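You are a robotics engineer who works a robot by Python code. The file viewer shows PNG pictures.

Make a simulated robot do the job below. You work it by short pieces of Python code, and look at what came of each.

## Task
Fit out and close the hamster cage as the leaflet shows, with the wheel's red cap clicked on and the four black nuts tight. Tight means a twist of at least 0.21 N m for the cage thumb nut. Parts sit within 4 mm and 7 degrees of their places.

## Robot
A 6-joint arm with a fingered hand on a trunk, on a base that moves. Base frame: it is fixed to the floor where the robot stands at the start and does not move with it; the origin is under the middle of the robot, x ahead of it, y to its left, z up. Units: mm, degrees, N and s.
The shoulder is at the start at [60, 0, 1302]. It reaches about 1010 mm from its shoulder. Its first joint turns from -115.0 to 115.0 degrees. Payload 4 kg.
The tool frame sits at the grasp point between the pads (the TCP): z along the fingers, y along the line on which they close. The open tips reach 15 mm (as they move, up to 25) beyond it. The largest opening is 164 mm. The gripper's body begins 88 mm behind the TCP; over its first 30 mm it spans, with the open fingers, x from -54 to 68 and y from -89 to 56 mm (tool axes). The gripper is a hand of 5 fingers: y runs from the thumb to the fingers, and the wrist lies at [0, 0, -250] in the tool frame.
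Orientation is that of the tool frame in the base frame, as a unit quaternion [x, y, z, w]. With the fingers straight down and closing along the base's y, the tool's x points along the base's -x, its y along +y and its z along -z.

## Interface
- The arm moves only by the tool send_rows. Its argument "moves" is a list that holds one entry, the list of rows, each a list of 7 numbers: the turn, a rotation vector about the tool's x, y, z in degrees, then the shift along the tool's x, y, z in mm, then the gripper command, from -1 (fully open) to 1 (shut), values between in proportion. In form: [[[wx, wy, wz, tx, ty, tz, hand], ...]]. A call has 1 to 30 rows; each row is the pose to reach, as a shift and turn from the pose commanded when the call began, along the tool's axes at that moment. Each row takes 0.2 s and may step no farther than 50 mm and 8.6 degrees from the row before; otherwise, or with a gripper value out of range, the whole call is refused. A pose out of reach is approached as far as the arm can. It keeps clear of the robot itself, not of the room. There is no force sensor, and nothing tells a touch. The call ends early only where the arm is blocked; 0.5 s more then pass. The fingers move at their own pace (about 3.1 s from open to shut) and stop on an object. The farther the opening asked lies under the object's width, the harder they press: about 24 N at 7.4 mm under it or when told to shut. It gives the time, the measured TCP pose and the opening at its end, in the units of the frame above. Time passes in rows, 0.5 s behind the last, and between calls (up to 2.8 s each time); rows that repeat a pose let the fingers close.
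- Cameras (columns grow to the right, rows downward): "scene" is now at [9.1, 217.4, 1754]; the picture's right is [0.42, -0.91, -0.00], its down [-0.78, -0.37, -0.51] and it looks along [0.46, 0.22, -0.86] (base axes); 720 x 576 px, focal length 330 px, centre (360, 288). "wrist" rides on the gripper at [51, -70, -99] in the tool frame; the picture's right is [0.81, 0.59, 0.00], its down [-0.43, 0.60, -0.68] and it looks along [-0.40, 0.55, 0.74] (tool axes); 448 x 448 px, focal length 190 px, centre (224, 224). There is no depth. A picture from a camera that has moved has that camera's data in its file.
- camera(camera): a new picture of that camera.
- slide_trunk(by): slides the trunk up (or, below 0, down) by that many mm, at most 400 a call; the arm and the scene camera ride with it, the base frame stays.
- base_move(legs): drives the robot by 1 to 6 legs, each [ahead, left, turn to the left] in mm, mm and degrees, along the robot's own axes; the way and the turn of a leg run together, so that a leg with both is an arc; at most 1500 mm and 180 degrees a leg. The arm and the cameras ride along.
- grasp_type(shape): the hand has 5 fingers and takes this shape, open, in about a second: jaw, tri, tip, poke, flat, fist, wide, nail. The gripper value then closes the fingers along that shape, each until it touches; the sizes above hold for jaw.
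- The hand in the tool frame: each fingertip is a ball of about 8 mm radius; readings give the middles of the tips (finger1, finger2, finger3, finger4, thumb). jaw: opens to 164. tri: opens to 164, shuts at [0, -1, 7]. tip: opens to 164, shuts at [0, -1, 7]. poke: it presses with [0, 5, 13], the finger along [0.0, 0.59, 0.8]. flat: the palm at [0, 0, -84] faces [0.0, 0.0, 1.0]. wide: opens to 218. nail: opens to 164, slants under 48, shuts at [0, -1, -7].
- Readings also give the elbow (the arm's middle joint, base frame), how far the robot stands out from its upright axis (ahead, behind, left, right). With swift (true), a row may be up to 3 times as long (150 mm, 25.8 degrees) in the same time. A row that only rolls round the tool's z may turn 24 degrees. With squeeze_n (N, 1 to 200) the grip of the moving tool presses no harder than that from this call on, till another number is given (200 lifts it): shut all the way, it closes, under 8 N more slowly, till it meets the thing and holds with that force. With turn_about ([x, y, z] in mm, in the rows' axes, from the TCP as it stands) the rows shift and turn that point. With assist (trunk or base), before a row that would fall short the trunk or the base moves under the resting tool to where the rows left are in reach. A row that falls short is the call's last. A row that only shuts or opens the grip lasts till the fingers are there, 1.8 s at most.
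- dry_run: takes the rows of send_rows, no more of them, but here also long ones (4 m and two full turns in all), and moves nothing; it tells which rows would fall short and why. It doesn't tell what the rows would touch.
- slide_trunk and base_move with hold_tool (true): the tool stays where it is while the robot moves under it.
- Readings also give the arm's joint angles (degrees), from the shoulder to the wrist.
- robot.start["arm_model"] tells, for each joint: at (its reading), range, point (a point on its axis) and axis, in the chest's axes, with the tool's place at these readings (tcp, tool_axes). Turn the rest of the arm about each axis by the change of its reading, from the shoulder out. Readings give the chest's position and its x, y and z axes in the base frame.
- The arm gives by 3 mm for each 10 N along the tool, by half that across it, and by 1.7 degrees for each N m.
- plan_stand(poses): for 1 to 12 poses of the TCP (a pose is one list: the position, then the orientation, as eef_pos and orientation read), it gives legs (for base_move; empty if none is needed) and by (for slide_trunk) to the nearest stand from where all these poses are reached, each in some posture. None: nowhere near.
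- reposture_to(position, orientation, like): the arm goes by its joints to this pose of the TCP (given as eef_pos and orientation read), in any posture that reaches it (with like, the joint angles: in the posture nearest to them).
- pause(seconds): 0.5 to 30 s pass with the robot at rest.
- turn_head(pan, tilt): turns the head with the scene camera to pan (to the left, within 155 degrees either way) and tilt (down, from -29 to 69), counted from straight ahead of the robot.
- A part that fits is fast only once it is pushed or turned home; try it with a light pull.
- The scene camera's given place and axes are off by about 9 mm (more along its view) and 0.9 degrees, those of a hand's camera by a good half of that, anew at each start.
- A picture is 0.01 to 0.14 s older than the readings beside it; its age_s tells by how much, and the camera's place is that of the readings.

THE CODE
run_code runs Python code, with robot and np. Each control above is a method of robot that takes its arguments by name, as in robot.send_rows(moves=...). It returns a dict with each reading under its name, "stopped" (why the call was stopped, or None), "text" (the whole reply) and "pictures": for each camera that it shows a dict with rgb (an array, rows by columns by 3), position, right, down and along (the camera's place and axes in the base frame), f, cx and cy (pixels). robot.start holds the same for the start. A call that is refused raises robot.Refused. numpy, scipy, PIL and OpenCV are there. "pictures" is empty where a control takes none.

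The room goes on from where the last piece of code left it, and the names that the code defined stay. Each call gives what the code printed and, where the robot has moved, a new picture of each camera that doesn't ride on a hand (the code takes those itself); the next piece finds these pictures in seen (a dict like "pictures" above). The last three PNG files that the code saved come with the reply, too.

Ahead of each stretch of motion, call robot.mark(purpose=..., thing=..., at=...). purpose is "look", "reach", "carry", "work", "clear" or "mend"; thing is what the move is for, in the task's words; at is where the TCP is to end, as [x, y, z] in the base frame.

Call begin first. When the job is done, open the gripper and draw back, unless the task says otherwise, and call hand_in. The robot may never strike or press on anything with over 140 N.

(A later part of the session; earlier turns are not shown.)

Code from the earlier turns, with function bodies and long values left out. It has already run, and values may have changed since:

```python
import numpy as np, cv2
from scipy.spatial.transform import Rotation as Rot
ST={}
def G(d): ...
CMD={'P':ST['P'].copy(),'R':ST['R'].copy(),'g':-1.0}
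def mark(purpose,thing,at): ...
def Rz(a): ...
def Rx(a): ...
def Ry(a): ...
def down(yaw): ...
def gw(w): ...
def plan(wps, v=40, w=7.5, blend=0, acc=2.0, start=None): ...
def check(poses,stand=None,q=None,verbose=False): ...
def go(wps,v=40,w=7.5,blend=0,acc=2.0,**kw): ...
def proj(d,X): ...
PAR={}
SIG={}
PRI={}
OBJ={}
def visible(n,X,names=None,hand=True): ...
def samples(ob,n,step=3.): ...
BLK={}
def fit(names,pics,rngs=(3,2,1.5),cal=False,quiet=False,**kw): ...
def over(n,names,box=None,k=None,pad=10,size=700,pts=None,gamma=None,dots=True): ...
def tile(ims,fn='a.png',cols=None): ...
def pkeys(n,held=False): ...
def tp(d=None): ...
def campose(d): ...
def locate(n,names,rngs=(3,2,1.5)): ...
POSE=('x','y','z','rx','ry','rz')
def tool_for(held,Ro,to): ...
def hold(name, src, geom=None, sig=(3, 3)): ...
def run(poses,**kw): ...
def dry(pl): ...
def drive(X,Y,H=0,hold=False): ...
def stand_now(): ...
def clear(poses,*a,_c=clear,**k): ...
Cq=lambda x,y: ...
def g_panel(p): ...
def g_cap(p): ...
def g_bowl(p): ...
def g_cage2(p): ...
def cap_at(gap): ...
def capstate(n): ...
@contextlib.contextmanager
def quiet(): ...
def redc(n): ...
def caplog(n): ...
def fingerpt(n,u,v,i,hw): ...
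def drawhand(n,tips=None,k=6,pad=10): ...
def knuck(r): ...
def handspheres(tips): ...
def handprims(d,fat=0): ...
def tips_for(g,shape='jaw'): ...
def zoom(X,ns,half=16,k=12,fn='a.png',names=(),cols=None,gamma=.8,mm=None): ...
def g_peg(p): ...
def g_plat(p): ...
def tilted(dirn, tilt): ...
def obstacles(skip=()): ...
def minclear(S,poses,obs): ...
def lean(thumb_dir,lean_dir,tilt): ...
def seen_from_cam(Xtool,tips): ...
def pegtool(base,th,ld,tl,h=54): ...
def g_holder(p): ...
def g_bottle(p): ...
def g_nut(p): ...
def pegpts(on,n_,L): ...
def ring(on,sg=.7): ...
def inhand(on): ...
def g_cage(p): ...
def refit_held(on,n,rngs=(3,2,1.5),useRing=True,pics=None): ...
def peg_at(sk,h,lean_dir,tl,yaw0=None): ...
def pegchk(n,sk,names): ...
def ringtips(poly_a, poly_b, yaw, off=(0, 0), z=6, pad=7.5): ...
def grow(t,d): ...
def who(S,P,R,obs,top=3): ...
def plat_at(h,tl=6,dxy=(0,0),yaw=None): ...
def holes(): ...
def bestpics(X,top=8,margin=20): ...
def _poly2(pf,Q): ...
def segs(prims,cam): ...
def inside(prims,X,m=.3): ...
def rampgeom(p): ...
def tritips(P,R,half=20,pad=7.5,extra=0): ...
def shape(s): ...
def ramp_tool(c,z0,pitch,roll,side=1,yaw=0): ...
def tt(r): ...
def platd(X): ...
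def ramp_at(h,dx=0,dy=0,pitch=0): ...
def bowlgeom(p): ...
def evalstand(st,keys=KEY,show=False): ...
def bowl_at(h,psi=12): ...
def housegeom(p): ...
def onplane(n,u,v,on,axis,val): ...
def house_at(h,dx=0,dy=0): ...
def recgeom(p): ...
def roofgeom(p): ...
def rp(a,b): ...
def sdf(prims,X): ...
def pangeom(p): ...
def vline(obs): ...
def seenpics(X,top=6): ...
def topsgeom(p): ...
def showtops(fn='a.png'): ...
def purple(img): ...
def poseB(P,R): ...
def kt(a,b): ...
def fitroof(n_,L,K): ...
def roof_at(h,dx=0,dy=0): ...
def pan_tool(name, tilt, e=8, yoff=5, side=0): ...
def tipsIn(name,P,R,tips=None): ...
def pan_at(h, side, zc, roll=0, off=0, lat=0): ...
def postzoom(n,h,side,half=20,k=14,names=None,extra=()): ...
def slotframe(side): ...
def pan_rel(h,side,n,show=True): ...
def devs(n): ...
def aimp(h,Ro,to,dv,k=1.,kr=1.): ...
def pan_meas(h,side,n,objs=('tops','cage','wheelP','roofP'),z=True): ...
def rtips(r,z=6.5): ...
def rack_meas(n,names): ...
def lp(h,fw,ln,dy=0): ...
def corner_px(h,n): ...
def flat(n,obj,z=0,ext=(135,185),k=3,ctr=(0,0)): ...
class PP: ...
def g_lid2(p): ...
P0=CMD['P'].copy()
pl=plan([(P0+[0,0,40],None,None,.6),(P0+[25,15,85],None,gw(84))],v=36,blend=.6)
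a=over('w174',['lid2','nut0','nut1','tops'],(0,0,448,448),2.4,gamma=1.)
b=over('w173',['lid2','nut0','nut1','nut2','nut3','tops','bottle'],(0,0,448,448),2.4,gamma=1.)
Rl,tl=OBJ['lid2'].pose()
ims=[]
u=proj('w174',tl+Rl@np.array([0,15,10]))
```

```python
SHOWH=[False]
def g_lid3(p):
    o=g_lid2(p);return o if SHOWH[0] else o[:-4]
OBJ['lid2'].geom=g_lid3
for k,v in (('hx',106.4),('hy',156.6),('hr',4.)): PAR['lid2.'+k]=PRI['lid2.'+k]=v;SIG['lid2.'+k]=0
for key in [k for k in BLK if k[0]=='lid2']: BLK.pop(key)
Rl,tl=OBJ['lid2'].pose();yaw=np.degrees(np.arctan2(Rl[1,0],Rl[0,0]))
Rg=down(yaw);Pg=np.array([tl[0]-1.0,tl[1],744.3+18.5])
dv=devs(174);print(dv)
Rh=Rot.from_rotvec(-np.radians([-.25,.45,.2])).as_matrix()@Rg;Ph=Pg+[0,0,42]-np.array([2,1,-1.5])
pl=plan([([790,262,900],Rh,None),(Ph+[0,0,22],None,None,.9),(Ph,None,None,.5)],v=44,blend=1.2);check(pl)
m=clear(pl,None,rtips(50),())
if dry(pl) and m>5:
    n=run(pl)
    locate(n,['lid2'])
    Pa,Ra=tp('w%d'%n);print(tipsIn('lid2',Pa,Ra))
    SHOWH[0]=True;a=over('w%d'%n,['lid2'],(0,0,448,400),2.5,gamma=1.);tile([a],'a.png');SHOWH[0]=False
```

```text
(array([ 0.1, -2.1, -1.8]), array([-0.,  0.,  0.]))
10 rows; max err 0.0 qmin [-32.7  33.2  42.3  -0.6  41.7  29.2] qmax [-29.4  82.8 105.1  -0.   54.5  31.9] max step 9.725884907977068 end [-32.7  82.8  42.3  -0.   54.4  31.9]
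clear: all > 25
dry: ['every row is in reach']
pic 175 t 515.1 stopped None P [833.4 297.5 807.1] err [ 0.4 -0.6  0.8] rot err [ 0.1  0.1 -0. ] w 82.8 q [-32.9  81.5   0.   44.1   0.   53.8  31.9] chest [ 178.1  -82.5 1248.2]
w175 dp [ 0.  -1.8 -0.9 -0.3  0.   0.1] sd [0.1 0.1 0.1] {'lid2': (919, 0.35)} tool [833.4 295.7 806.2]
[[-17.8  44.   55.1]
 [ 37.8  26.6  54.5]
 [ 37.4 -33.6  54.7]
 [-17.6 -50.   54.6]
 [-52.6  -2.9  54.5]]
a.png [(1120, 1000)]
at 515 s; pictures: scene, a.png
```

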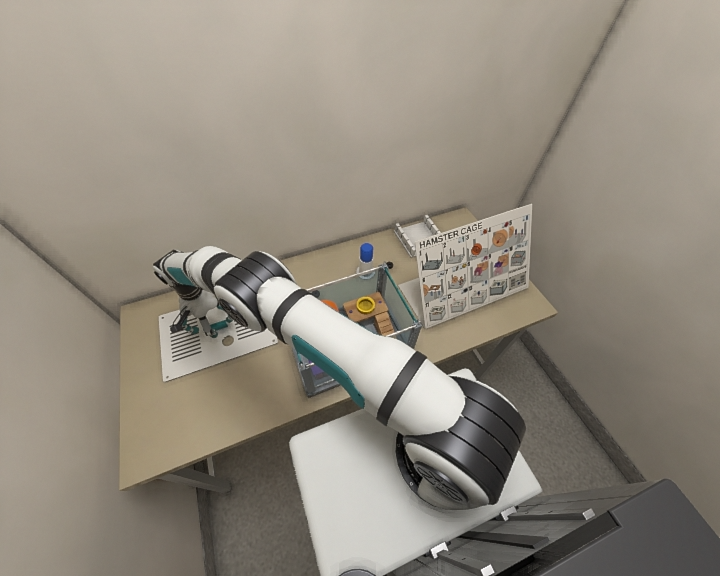

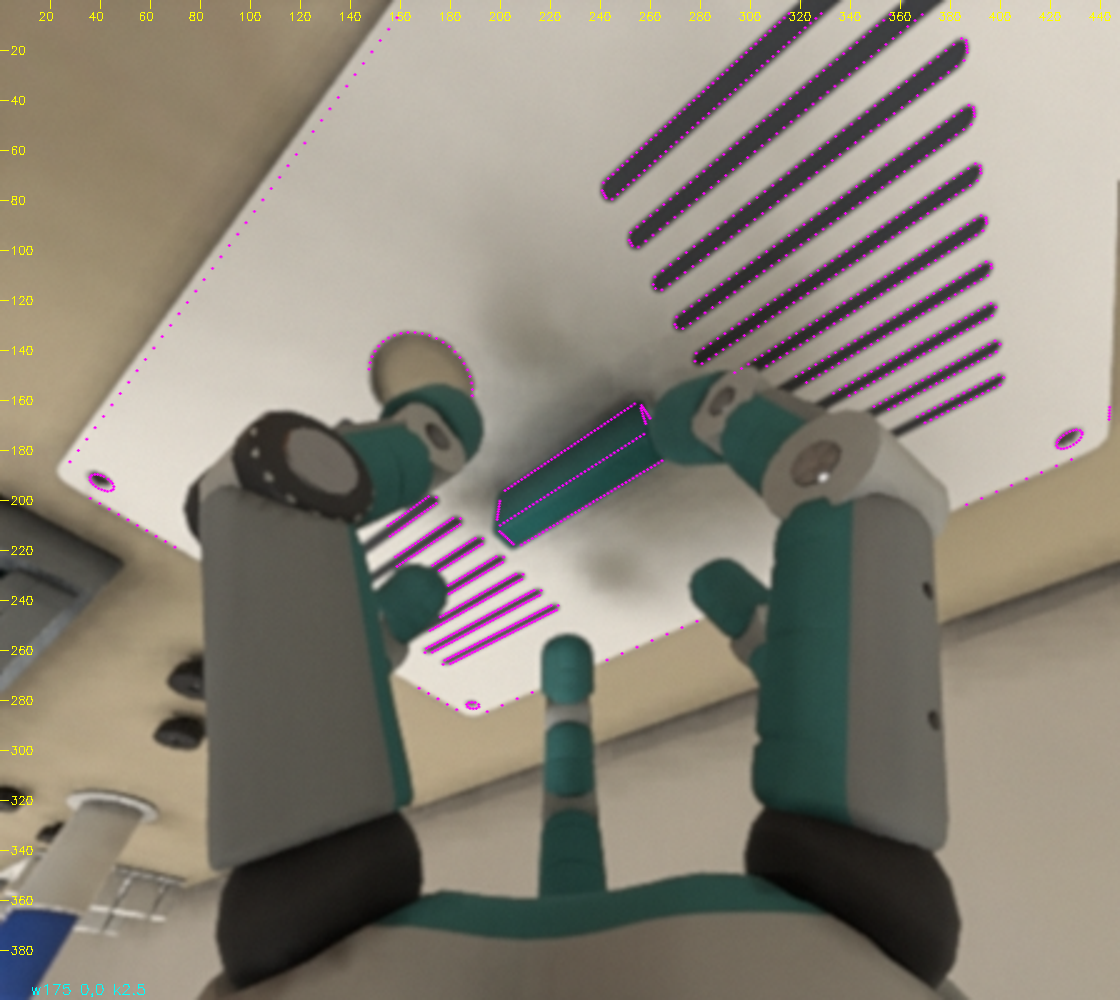

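```python
PAR['lid2.a']=PRI['lid2.a']=119.3;PAR['lid2.b']=PRI['lid2.b']=169.3
fit(['lid2','tops','cage'],['w175','w174','w173'],(3,2,1.5,1.2),pp=['w175','w174','w173'],frozen=['tops','cage'])
Rl,tl=OBJ['lid2'].pose()
def holezoom(obj,n,corners,half=14,k=16,extra=()):
    Rl,tl=OBJ[obj].pose(G(n));ims=[];SHOWH[0]=True
    for sx,sy in corners:
        u=proj(n,tl+Rl@np.array([sx*106.4,sy*156.6,0]));ims.append(over(n,[obj]+list(extra),(u[0]-half,u[1]-half,u[0]+half,u[1]+half),k,gamma=1.3))
    SHOWH[0]=False;return ims
ims=holezoom('lid2','w175',((1,1),(1,-1),(-1,-1)),half=20,k=14)
ims+=[over('w175',['lid2'],(120,0,260,100),5,gamma=1.2),over('w175',['lid2'],(140,120,210,190),8,gamma=1.2)]
tile(ims,'a.png',3)
```

```text
lid2 {'x': '836.12+-0.18', 'y': '298.95+-0.18', 'z': '744.90+-0.20', 'rz': '0.84+-0.04', 'a': '119.88+-0.15', 'b': '168.75+-0.16', 'pitch': '13.95+-0.02', 'sw': '2.40+-0.02', 'y0': '54.87+-0.12', 'y1': '138.48+-0.15', 'hw': '6.21+-0.11', 'hl': '34.85+-0.23', 'hh': '23.13+-0.21', 'bx': '-56.29+-0.16', 'by': '-24.58+-0.17', 'br': '17.68+-0.13'}
lid2     {'w175': (970, 0.2), 'w174': (707, 0.1), 'w173': (441, 0.18)}
tops     {'w174': (64, 0.24), 'w173': (74, 0.17)}
cage     {'w175': (73, 0.24), 'w174': (217, 0.18), 'w173': (156, 0.29)}
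a.png [(560, 560), (560, 560), (560, 560), (700, 500), (560, 560)]
at 515 s; pictures: a.png
```

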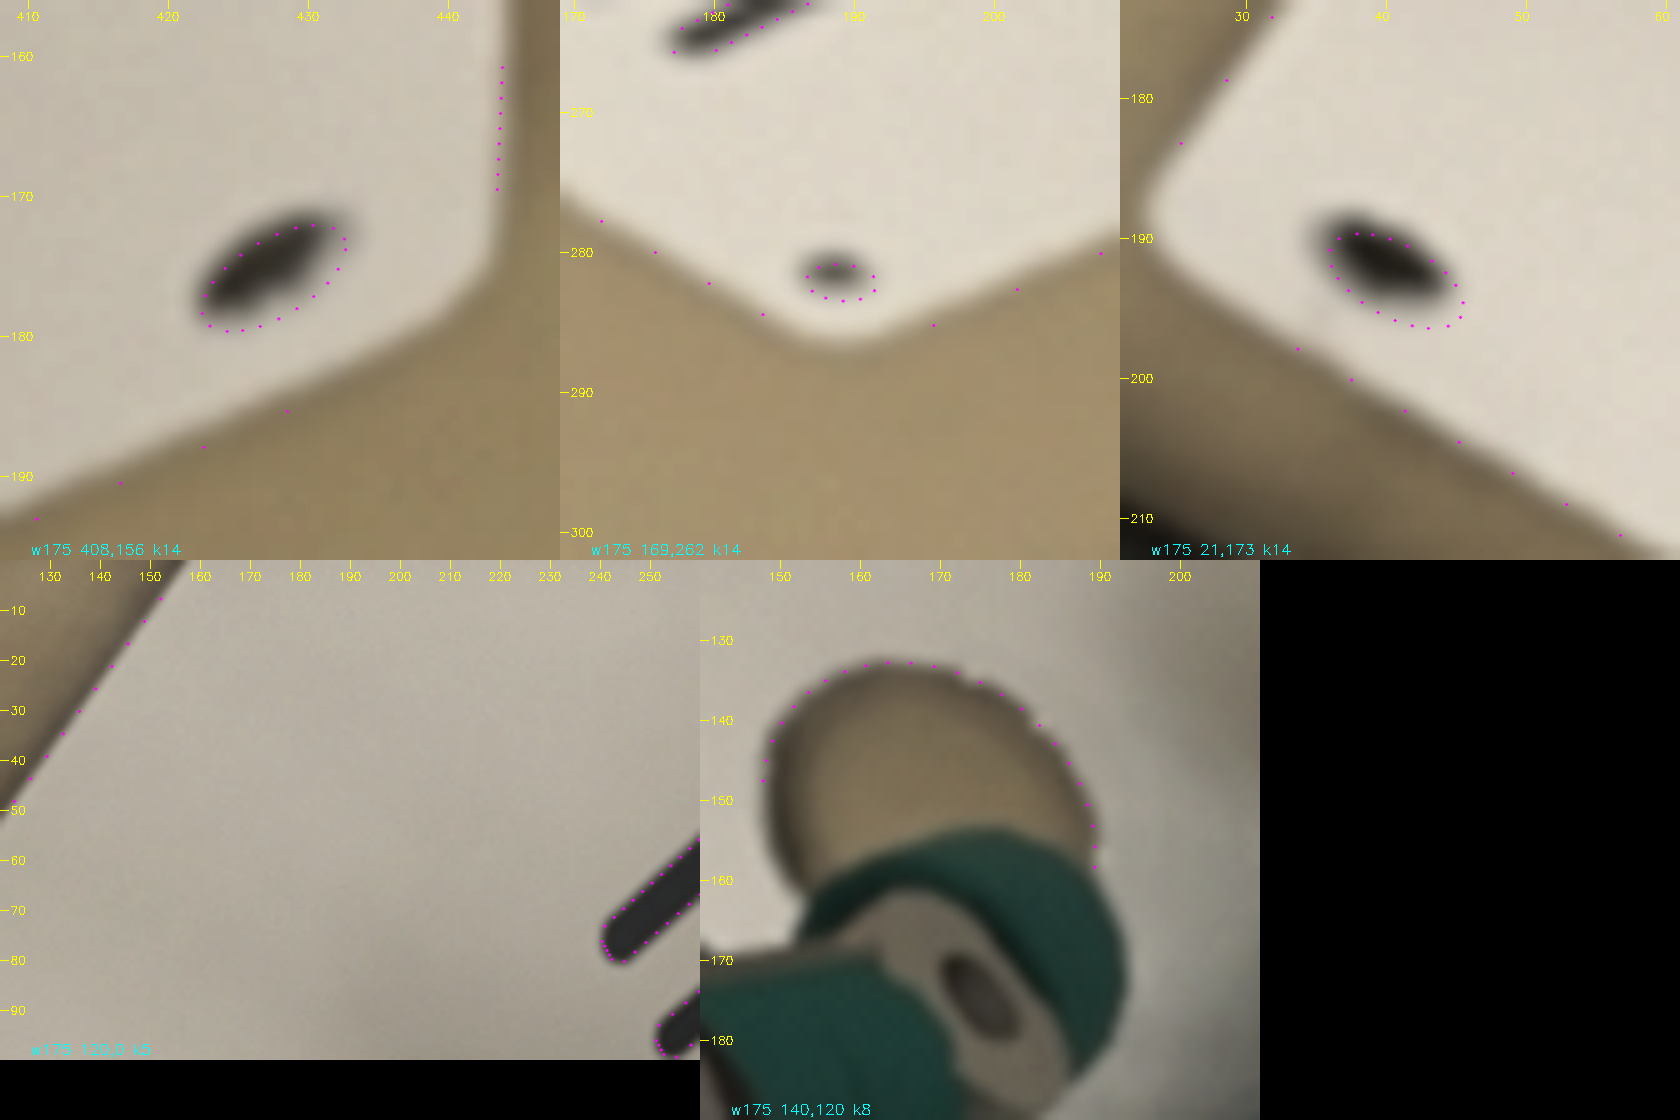

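```python
def g_lid3(p):
    o=[('sbox',(-p.a,-p.b,-p.t),(p.a,p.b,0))]+[('line',(s*p.a,-p.b+10,0),(s*p.a,p.b-10,0)) for s in(-1,1)]+[('line',(-p.a+10,s*p.b,0),(p.a-10,s*p.b,0)) for s in(-1,1)]
    for i in range(10):
        x=(i-4.5)*p.pitch
        for s in(-1,1):
            y0,y1=sorted((s*p.y0,s*p.y1))
            o+=[('line',(x+e*p.sw,y0+4,p.sz),(x+e*p.sw,y1-4,p.sz)) for e in(-1,1)]+[('line',(x-.8,y,p.sz),(x+.8,y,p.sz)) for y in(y0,y1)]
    o+=[('sbox',(-p.hw,-p.hl,0),(p.hw,p.hl,p.hh)),('rect',-p.hw,-p.hl,p.hw,p.hl,p.hh),('rect',-p.hw,-p.hl,p.hw,p.hl,0.0)]+[('line',(sx*p.hw,sy*p.hl,2),(sx*p.hw,sy*p.hl,p.hh-2)) for sx in(-1,1) for sy in(-1,1)]
    o+=[('circ',(p.bx,p.by,0),(0,0,1),p.br)]
    if SHOWH[0]: o+=[('circ',(sx*p.hx,sy*p.hy,0),(0,0,1),p.hr) for sx in(-1,1) for sy in(-1,1)]
    return o
OBJ['lid2'].geom=g_lid3;OBJ['lid2'].keys['sz']='lid2.sz';PAR['lid2.sz']=PRI['lid2.sz']=.8;SIG['lid2.sz']=1
PAR['lid2.z']=744.3;PAR['lid2.y0']=PRI['lid2.y0']=54.7;PAR['lid2.y1']=PRI['lid2.y1']=139.2
for key in [k for k in BLK if k[0]=='lid2']: BLK.pop(key)
fit(['lid2','tops','cage'],['w175','w174','w173'],(2,1.5,1.2),pp=['w175','w174','w173'],frozen=['tops','cage'])
ims=holezoom('lid2','w175',((1,1),(1,-1),(-1,-1)),half=20,k=14)+holezoom('lid2','w174',((1,1),(1,-1),(-1,-1)),half=14,k=20)
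tile(ims,'a.png',3)
Pa,Ra=tp('w175');print(Pa,tipsIn('lid2',Pa,Ra))
```

```text
lid2 {'x': '835.30+-0.19', 'y': '299.14+-0.18', 'z': '744.75+-0.21', 'rz': '0.80+-0.04', 'a': '119.17+-0.15', 'b': '168.97+-0.17', 'pitch': '13.87+-0.02', 'sw': '2.39+-0.02', 'y0': '54.40+-0.22', 'y1': '137.55+-0.19', 'hw': '5.91+-0.11', 'hl': '34.44+-0.22', 'hh': '24.92+-0.27', 'bx': '-55.46+-0.18', 'by': '-24.93+-0.18', 'br': '17.64+-0.13', 'sz': '2.11+-0.17'}
lid2     {'w175': (913, 0.16), 'w174': (639, 0.09), 'w173': (406, 0.2)}
tops     {'w174': (62, 0.24), 'w173': (75, 0.16)}
cage     {'w175': (73, 0.27), 'w174': (216, 0.19), 'w173': (155, 0.33)}
a.png [(560, 560), (560, 560), (560, 560), (560, 560), (560, 560), (560, 560)]
[833.3 295.5 806.7] [[-17.3  43.7  55.6]
 [ 38.3  26.3  55. ]
 [ 38.1 -33.9  55.1]
 [-16.9 -50.3  54.9]
 [-52.   -3.3  54.9]]
at 515 s; pictures: a.png
```

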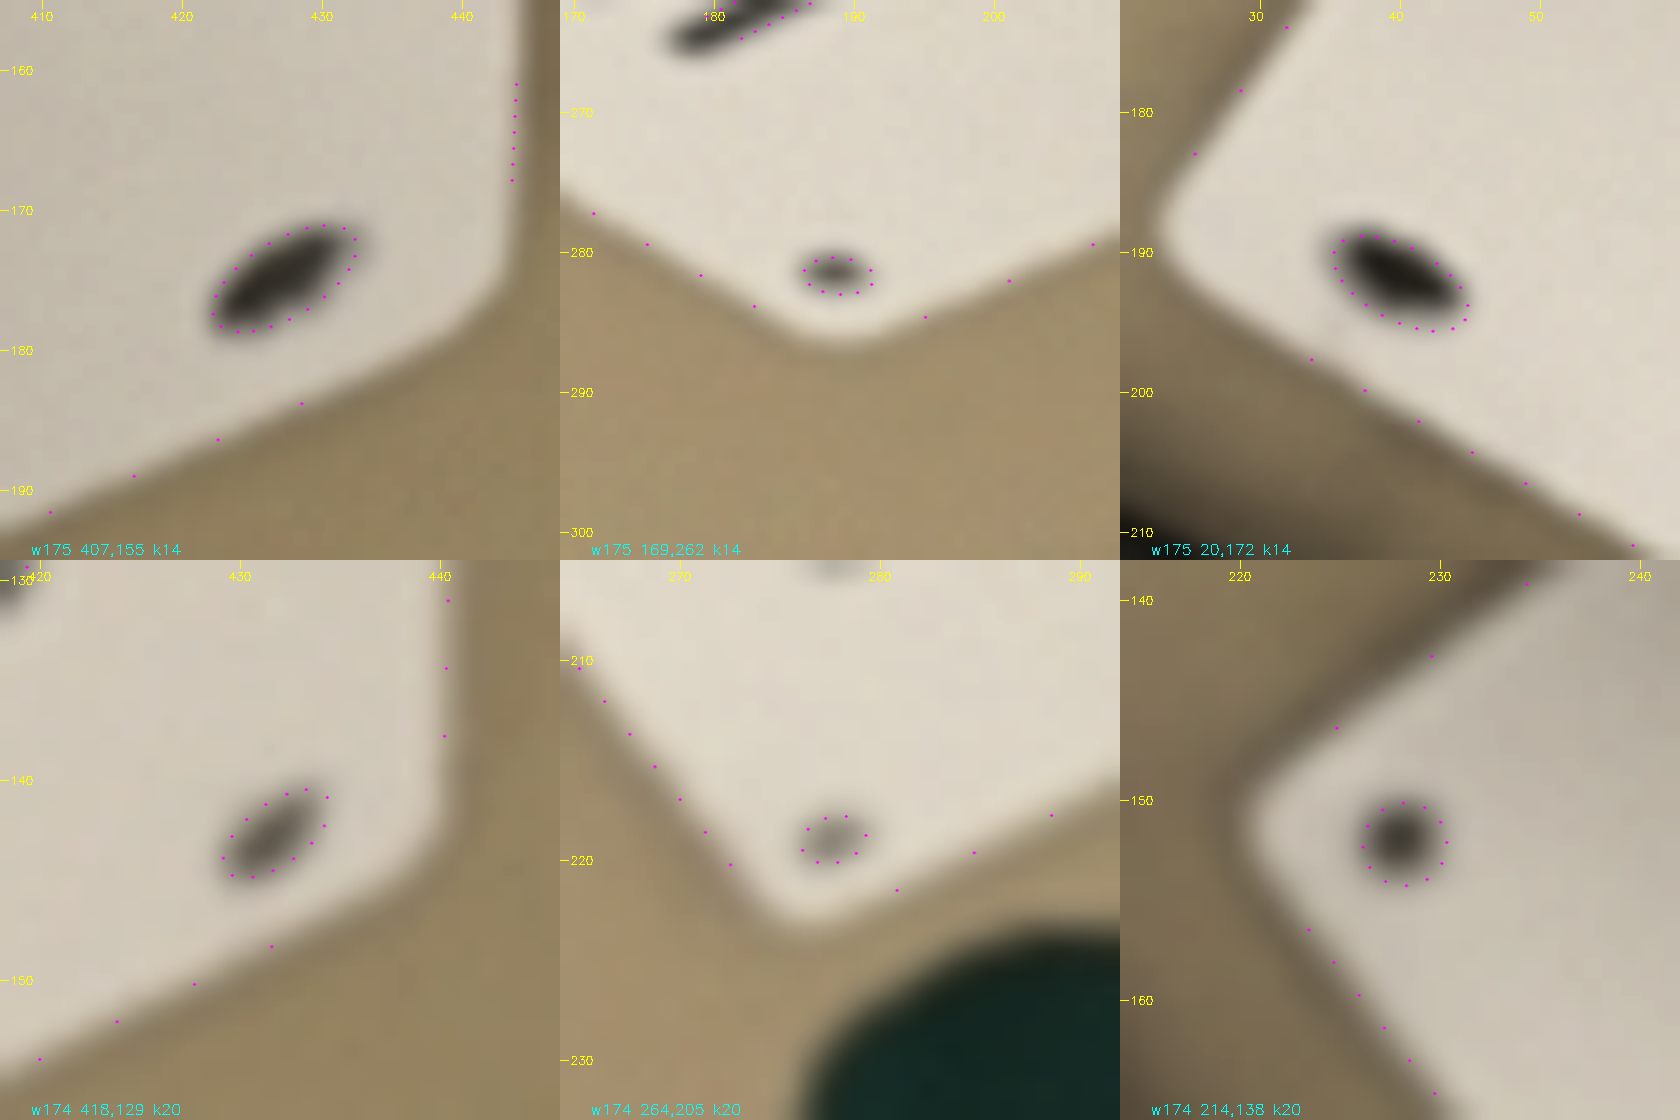

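```python
Rl,tl=OBJ['lid2'].pose();yaw=np.degrees(np.arctan2(Rl[1,0],Rl[0,0]))
Rg=down(yaw);Pg=np.array([tl[0]-1.0,tl[1],764.3])
dv=devs(175);print(dv[0],np.degrees(dv[1]))
Rc=Rot.from_rotvec(-dv[1]).as_matrix()@Rg;Pc=Pg-dv[0]-np.array([0,0.5,0])
pl=plan([(Pc+[0,0,22],Rc,gw(80)),(Pc,Rc,gw(78))],v=14,blend=.5);print(len(pl))
n=run(pl)
locate(n,['lid2']);Pa,Ra=tp('w%d'%n);print(Pa-Pg,np.degrees(Rot.from_matrix(Ra@Rg.T).as_rotvec()));print(tipsIn('lid2',Pa,Ra))
a=over('w%d'%n,['lid2'],(0,0,448,400),2.5,gamma=1.);tile([a],'a.png')
```

```text
[ 0.3 -2.6  0.4] [-0.1  0.1  0. ]
6
pic 176 t 516.8 stopped None P [832.5 300.2 762.5] err [-1.5 -1.  -1.4] rot err [ 0.  -0.1 -0.1] w 77.7 q [-33.1  89.5   0.   35.1   0.   55.   32.2] chest [ 178.1  -82.5 1248.2]
w176 dp [-0.1 -2.   0.   0.  -0.1 -0. ] sd [0.  0.1 0. ] {'lid2': (875, 0.24)} tool [832.5 298.3 762.5]
[-1.8 -0.9 -1.8] [ 0.2 -0.3 -0.1]
[[-17.4  44.   10.9]
 [ 35.7  27.3  10.8]
 [ 35.3 -29.2  10.6]
 [-17.8 -45.6  11.3]
 [-49.8  -0.8  10.5]]
a.png [(1120, 1000)]
at 517 s; pictures: scene, a.png
```

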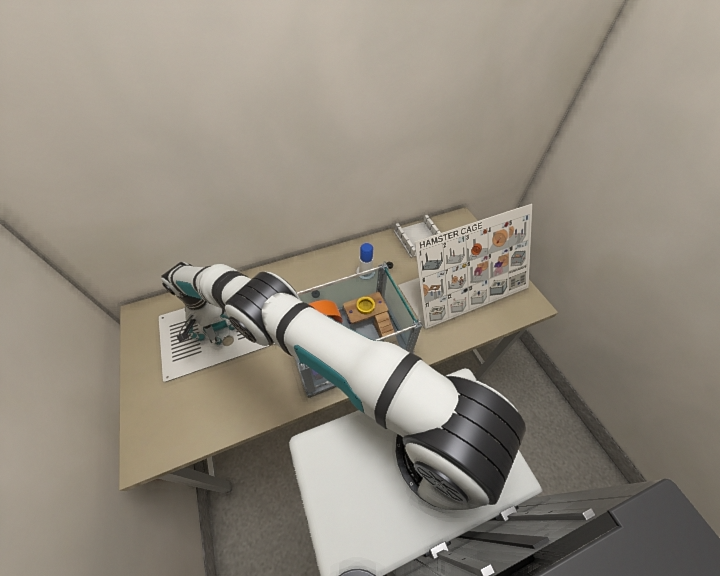

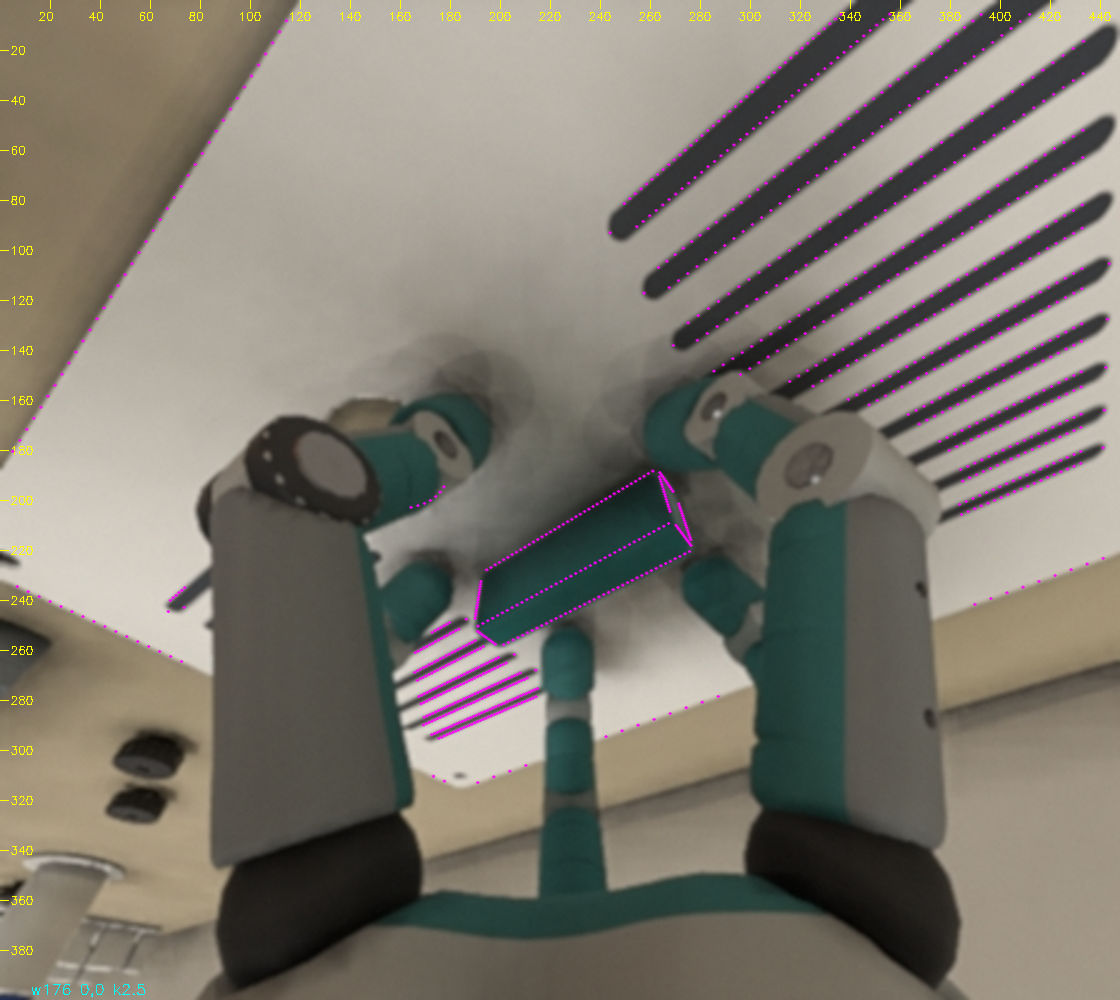

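```python
Pc=CMD['P']+[1.8,.7,1.2];Rc=CMD['R']
pl=[(Pc,Rc,gw(w_)) for w_ in (68,56,44,32,22)]+[(Pc,Rc,gw(4))]
n=run(pl,squeeze_n=24)
print(ST['tips'])
a=over('w%d'%n,['lid2'],(0,0,448,400),2.5,gamma=1.);tile([a],'a.png')
```

```text
pic 177 t 519.4 stopped None P [836.4 300.6 763.7] err [ 0.6 -1.3 -1.4] rot err [ 0.1 -0.2 -0.1] w 35.1 q [-33.   90.2   0.   33.7  -0.1  55.7  32.2] chest [ 178.1  -82.6 1248.2]
[[ 11.6 -10.4   0.2]
 [  7.5  14.    2. ]
 [ -7.2  14.4   1.4]
 [-12.5  -9.5   0.3]
 [ -0.3 -12.3  -1.4]]
a.png [(1120, 1000)]
at 519 s; pictures: scene, a.png
```

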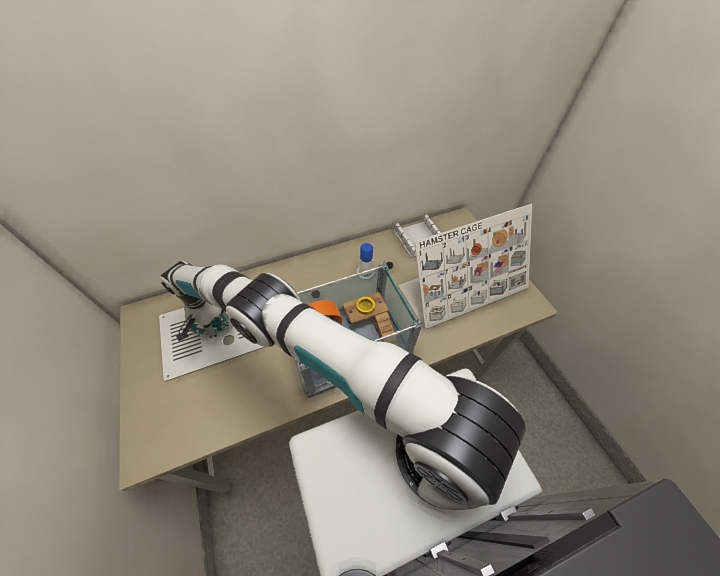

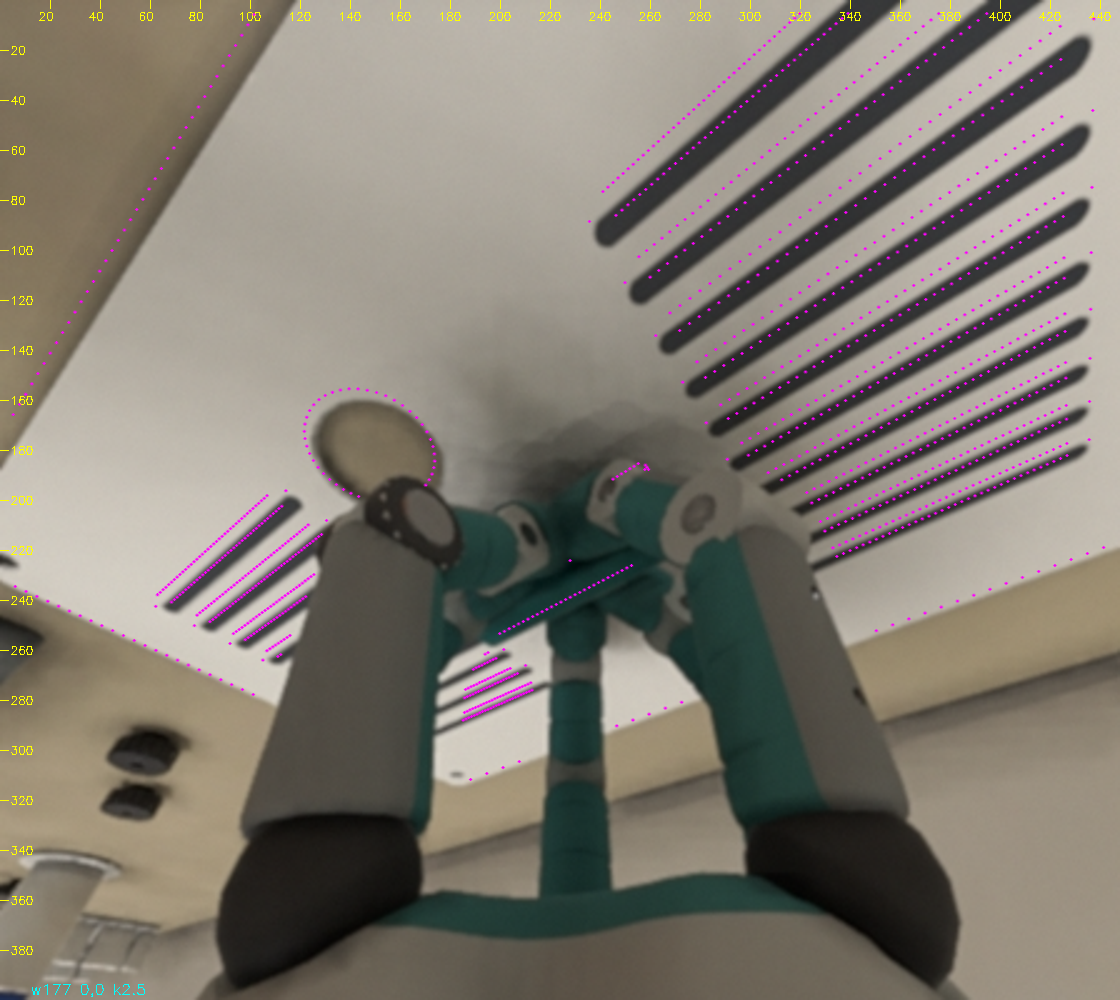

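```python
PAR['w177.dy']=-2.
hold('hlid','lid2')
print({k:round(float(PAR[v]),2) for k,v in OBJ['hlid'].keys.items() if k in POSE})
PAR['hlid.y']+=3.3;PRI['hlid.y']=PAR['hlid.y']
fit(['hlid'],['w177'],(3,2,1.5),only=POSE);inhand('hlid')
mark('carry','lid',[642,-75,954])
n=go([(CMD['P']+[0,0,25],None,None)],v=10)
print(ST['tips'])
fit(['hlid'],['w%d'%n],(3,2,1.5),only=POSE);inhand('hlid')
a=over('w%d'%n,['hlid'],(0,0,448,400),2.5,gamma=1.);tile([a],'a.png')
```

```text
{'x': 0.45, 'y': -1.18, 'z': 18.94, 'rx': 0.0, 'ry': 0.0, 'rz': 0.0}
hlid {'x': '-1.84+-0.06', 'y': '2.31+-0.03', 'z': '19.06+-0.04', 'rx': '0.24+-0.04', 'ry': '0.01+-0.03', 'rz': '-0.08+-0.02', 'a': np.float64(119.17), 'b': np.float64(168.97), 'pitch': np.float64(13.87), 'sw': np.float64(2.39), 'y0': np.float64(54.4), 'y1': np.float64(137.55), 'hw': np.float64(5.91), 'hl': np.float64(34.44), 'hh': np.float64(24.92), 'bx': np.float64(-55.46), 'by': np.float64(-24.93), 'br': np.float64(17.64), 'sz': np.float64(2.11)}
hlid     {'w177': (1056, 0.2)}
hlid world origin [838.8 296.9 744.6] axis [ 0. -0.  1.] tilt from vertical 0.2 | in tool [-1.8  2.3 19.1] axis [ 0.  0. -1.] tilt 0.6
pic 178 t 520.8 stopped None P [836.7 302.1 788.8] err [ 0.9  0.2 -1.2] rot err [ 0.  -0.1 -0.2] w 34.9 q [-33.   85.9   0.   38.2   0.1  55.5  32. ] chest [ 178.6  -82.2 1248.2]
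[[ 11.6 -10.4   0.2]
 [  7.5  14.    2. ]
 [ -7.2  14.4   1.4]
 [-12.5  -9.5   0.3]
 [ -0.3 -12.3  -1.4]]
hlid {'x': '-1.96+-0.06', 'y': '1.98+-0.03', 'z': '19.40+-0.04', 'rx': '1.19+-0.04', 'ry': '0.22+-0.03', 'rz': '-0.01+-0.02', 'a': np.float64(119.17), 'b': np.float64(168.97), 'pitch': np.float64(13.87), 'sw': np.float64(2.39), 'y0': np.float64(54.4), 'y1': np.float64(137.55), 'hw': np.float64(5.91), 'hl': np.float64(34.44), 'hh': np.float64(24.92), 'bx': np.float64(-55.46), 'by': np.float64(-24.93), 'br': np.float64(17.64), 'sz': np.float64(2.11)}
hlid     {'w178': (1049, 0.2)}
hlid world origin [838.7 300.2 769.4] axis [ 0. -0.  1.] tilt from vertical 1.4 | in tool [-2.   2.  19.4] axis [-0.  0. -1.] tilt 1.5
a.png [(1120, 1000)]
at 521 s; pictures: scene, a.png
```

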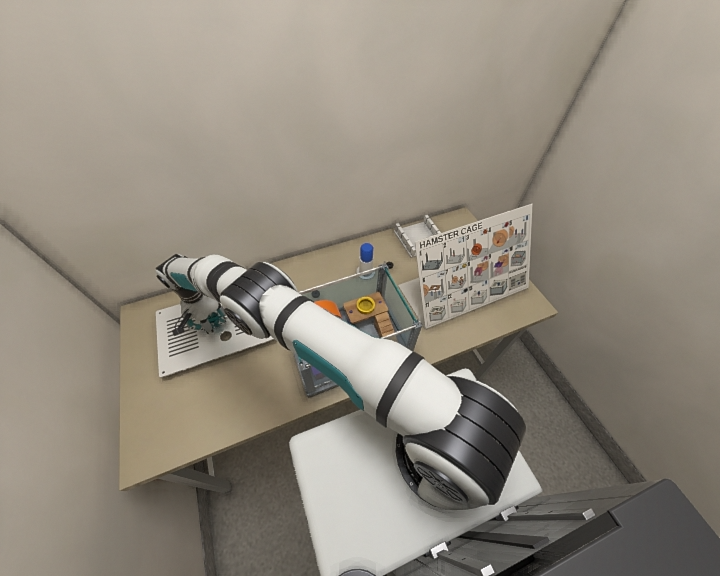

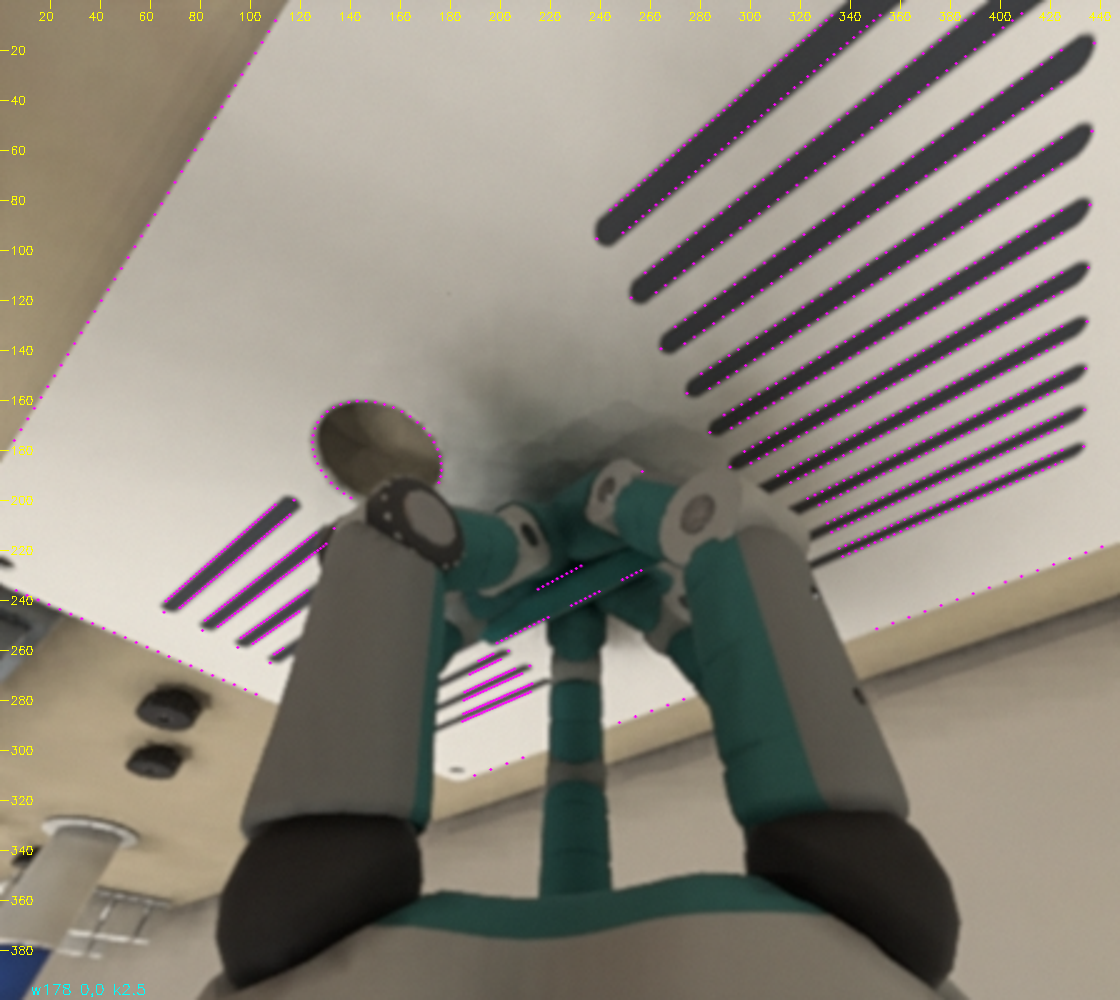

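```python
def lid_at(zb,dx=0,dy=0,dyaw=0,rx=0,ry=0):
    Rc,tc=OBJ['cage'].pose();yw=np.degrees(np.arctan2(Rc[1,0],Rc[0,0]))
    R=Rz(yw+dyaw)@Rx(rx)@Ry(ry);return R,np.array([tc[0]+dx,tc[1]+dy,zb+4.2])
print({k:round(float(PAR[v]),2) for k,v in OBJ['tops'].keys.items()},{k:round(float(PAR[v]),2) for k,v in OBJ['cage'].keys.items()})
Ph,Rh=tool_for('hlid',*lid_at(959));print(Ph)
Rh=Rot.from_rotvec(-np.radians([-.2,.4,.1])).as_matrix()@Rh;Ph=Ph-np.array([1.5,0.5,-1.5])
P0=CMD['P'].copy()
wps=[(P0+[-8,2,50],None,None,.8),([775,296,975],Rh,None),([745,250,1008],None,None),([660,10,1008],None,None),(Ph+[2,8,16],None,None,.7),(Ph,None,None,.35)]
pl=plan(wps,v=34,w=5,blend=1.0,acc=2.5);check(pl)
m=clear(pl,'hlid',ST['tips'],('lid2',))
if dry(pl) and m>4:
    n=run(pl)
    print(ST['tips'])
    fit(['hlid'],['w%d'%n],(3,2,1.5),only=POSE);inhand('hlid')
    a=over('w%d'%n,['hlid','bottle','holder','nut0','nut1','nut2','nut3'],(0,0,448,400),2.5,gamma=1.);tile([a],'a.png')
```

```text
{'x': 0.0, 'y': 0.0, 'z': 0.0, 'rx': 0.0, 'ry': 0.0, 'rz': 0.0, 'ox': 113.44, 'oy': 163.64, 'c': 14.07, 'd': 14.09, 'f': 7.89, 'fw': 2.45, 'h': 169.51, 'sl': 16.86, 'sr': 2.85, 'st': 1.97} {'x': 641.91, 'y': -75.34, 'z': 761.48, 'rx': 0.0, 'ry': 0.0, 'rz': 0.81, 'zt': 740.1, 'a': 118.93, 'b': 168.78, 'po_x': 113.21, 'pi_x': 92.03, 'po_y': 163.46, 'pi_y': 142.04, 'h': 169.17, 'px': 57.36, 'p1y': -30.74, 'p2y': -128.93, 'ph': 9.5, 'r0': -92.35, 'r1': 17.95, 'ry0': -136.59, 'ry1': -93.44, 'h0': -86.57, 'h1': -25.76, 'hy0': 57.88, 'hy1': 126.95, 'sx': 85.03, 'sy': 75.14, 'ca': 10.79, 'cb': 15.81, 'ch': 11.54, 'sa': 5.8, 'sb': 10.7}
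[639.4 -73.4 982.5]
23 rows; max err 0.0 qmin [-35.2  18.7  39.5  -1.1  27.7   0.3] qmax [ -1.3  84.9 130.1   0.3  55.5  35.1] max step 6.814859177848319 end [ -1.3  20.4 130.1   0.3  27.7   0.3]
clear: tops/held 19.3@22
dry: ['every row is in reach']
pic 179 t 525.9 stopped None P [636.5 -74.5 985.7] err [-1.4 -0.6  1.6] rot err [0.  0.2 0. ] w 34.3 q [ -1.7  19.9   0.  130.2   0.4  28.    0.5] chest [ 177.8  -85.5 1248.9]
[[ 11.6 -10.4   0.2]
 [  6.1  14.2   1.2]
 [ -7.2  14.4   1.4]
 [-10.6 -10.3  -0.4]
 [ -0.3 -12.3  -1.4]]
hlid {'x': '-1.98+-0.06', 'y': '1.96+-0.03', 'z': '19.48+-0.04', 'rx': '1.35+-0.04', 'ry': '0.17+-0.03', 'rz': '0.03+-0.02', 'a': np.float64(119.17), 'b': np.float64(168.97), 'pitch': np.float64(13.87), 'sw': np.float64(2.39), 'y0': np.float64(54.4), 'y1': np.float64(137.55), 'hw': np.float64(5.91), 'hl': np.float64(34.44), 'hh': np.float64(24.92), 'bx': np.float64(-55.46), 'by': np.float64(-24.93), 'br': np.float64(17.64), 'sz': np.float64(2.11)}
hlid     {'w179': (1050, 0.18)}
hlid world origin [639.1 -76.3 966.3] axis [-0. -0.  1.] tilt from vertical 0.2 | in tool [-2.   2.  19.5] axis [ 0.  0. -1.] tilt 1.7
a.png [(1120, 1000)]
at 526 s; pictures: scene, a.png
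```

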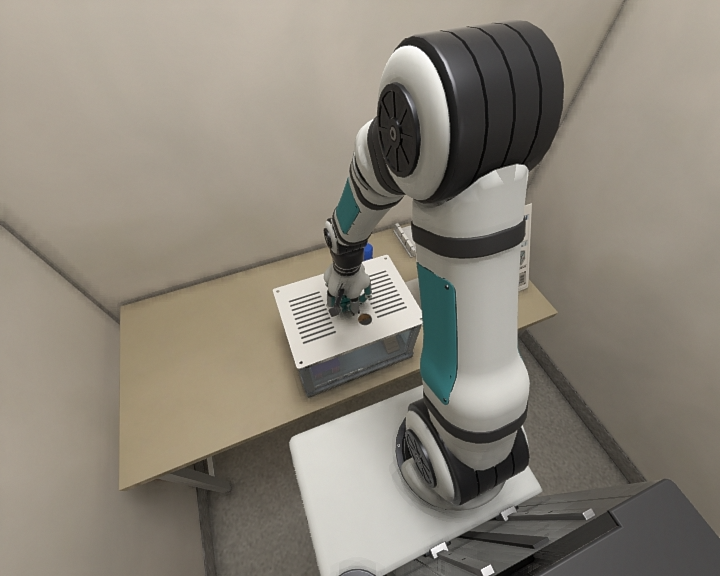

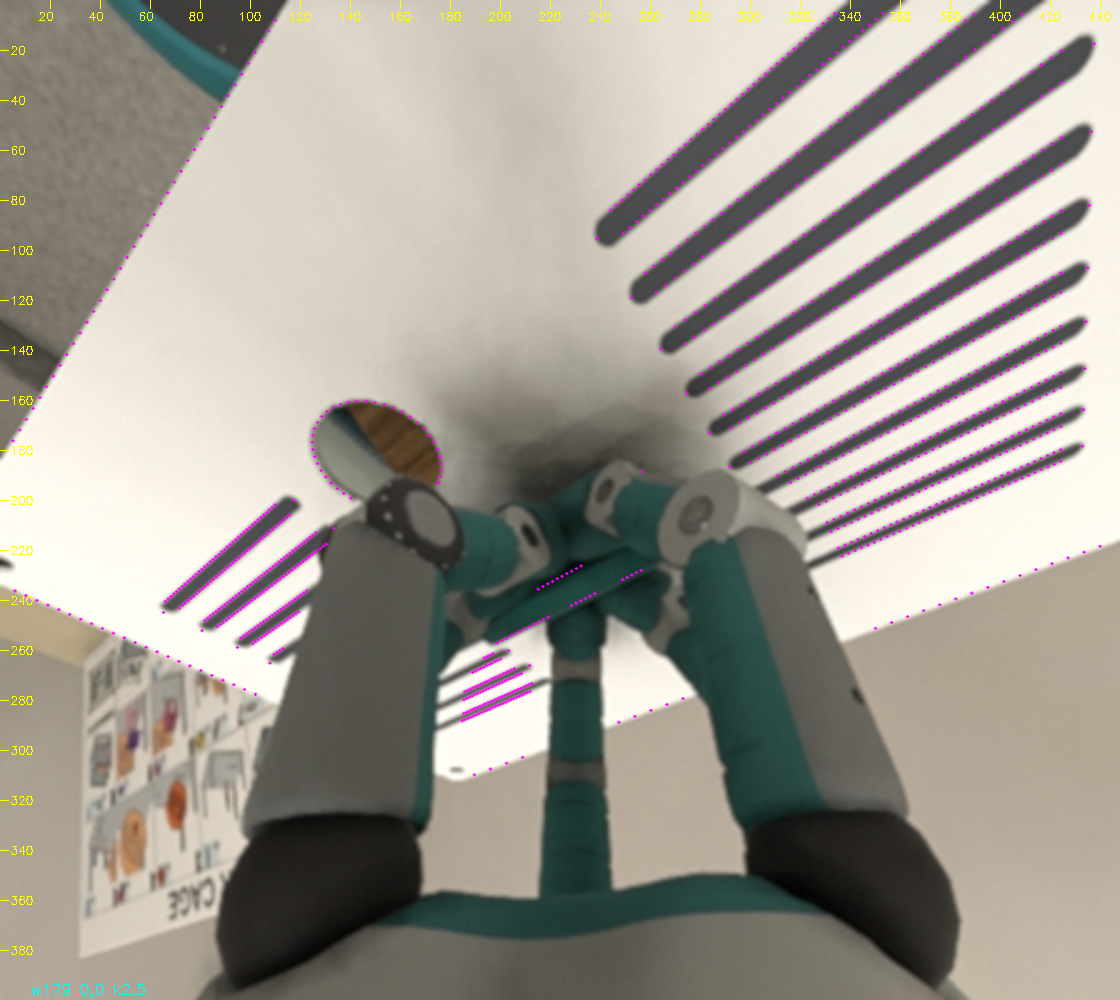

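```python
for k in (174,175,177,178): locate('s%d'%k,['cage','tops','table','leaf','bottle','holder'])
locate('s179',['cage','table','leaf'])
SHOWH[0]=True
a=over('s179',['hlid','cage','tops'],(265,245,435,405),6,gamma=1.);SHOWH[0]=False
b=over('s178',['cage','tops'],(265,245,435,405),6,gamma=1.)
tile([a,b],'a.png',2)
print(campose(G('s179'))[0])
```

```text
s174 dp [ 0.5 -0.6 -0.3 -0.  -0.  -0. ] sd [0.6 0.6 0.5] {'cage': (63, 0.17), 'tops': (15, 0.57), 'table': (109, 0.06), 'leaf': (63, 0.07)} tool [ 687.4  163.5 1003.6]
s175 dp [ 0.3 -0.2 -0.1 -0.  -0.   0. ] sd [0.6 0.6 0.4] {'cage': (28, 0.13), 'tops': (24, 0.3), 'table': (110, 0.07), 'leaf': (132, 0.06), 'bottle': (17, 0.34), 'holder': (36, 0.25)} tool [833.3 295.5 806.7]
s177 dp [ 0.4 -0.2 -0.1 -0.  -0.  -0. ] sd [0.5 0.5 0.4] {'cage': (38, 0.15), 'tops': (26, 0.34), 'table': (110, 0.07), 'leaf': (132, 0.08), 'bottle': (17, 0.35), 'holder': (36, 0.26)} tool [836.4 298.6 763.7]
s178 dp [ 0.4 -0.1 -0.1 -0.  -0.   0. ] sd [0.5 0.6 0.4] {'cage': (32, 0.12), 'tops': (26, 0.4), 'table': (111, 0.07), 'leaf': (132, 0.07), 'bottle': (17, 0.36), 'holder': (36, 0.27)} tool [836.7 302.1 788.8]
s179 dp [ 0.3 -0.1 -0.1 -0.  -0.   0. ] sd [0.6 0.6 0.7] {'cage': (78, 0.2), 'table': (86, 0.08)} tool [636.5 -74.5 985.7]
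a.png [(1020, 960), (1020, 960)]
[ 206.2   70.3 1685.4]
at 526 s; pictures: none, as the robot has not moved
```

View /workdir/runs/start0/a.png

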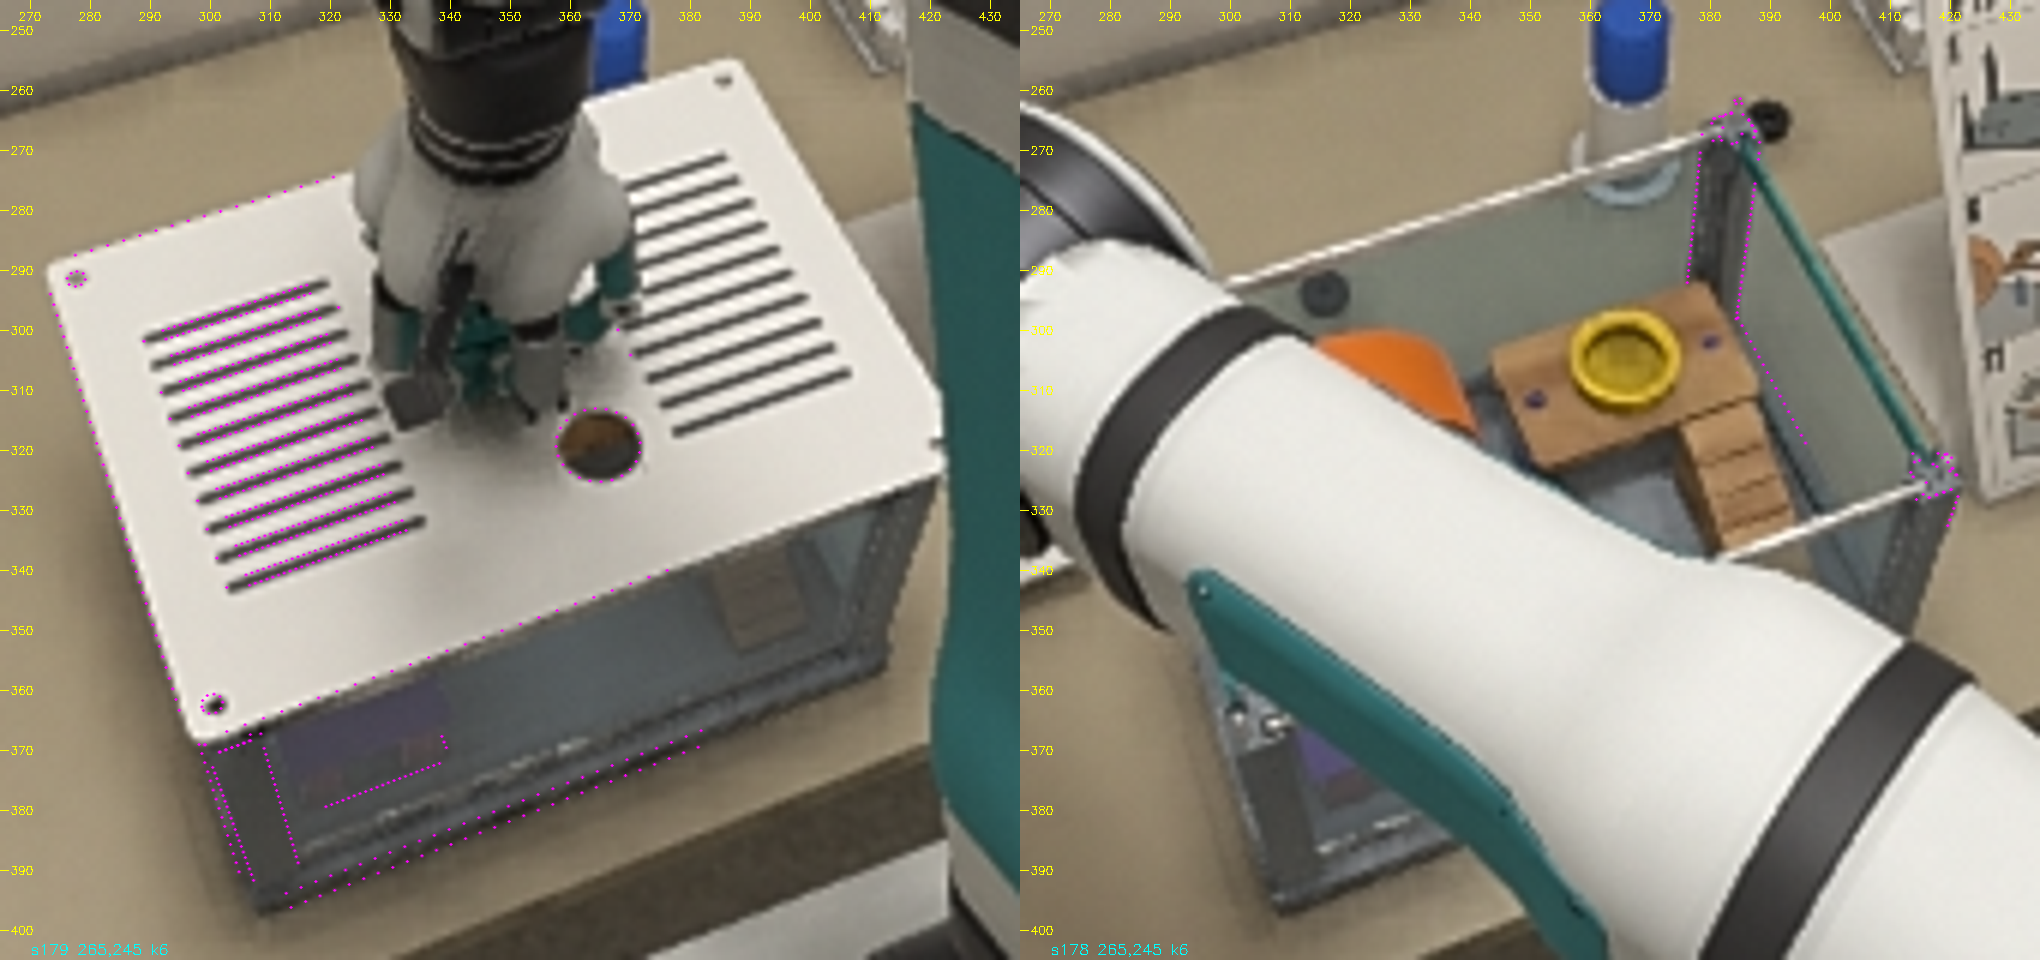

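```python
print(samples.__globals__ is globals(), {k:SIG[k] for k in pkeys('w179')},{k:SIG[k] for k in pkeys('s179')})
if '_vis0' not in globals(): _vis0=visible
from matplotlib.path import Path as _P
```

```text
True {'w179.dx': 0.6, 'w179.dy': 0.6, 'w179.dz': 0.6, 'w179.da': 0.06, 'w179.db': 0.06, 'w179.dc': 0.06} {'s179.dx': 0.8, 's179.dy': 0.8, 's179.dz': 0.8, 's179.da': 0.06, 's179.db': 0.06, 's179.dc': 0.06}
Traceback (most recent call last):
  File "code301", line 3, in <module>
    from matplotlib.path import Path as _P
ModuleNotFoundError: No module named 'matplotlib'
at 526 s; pictures: none, as the robot has not moved
```

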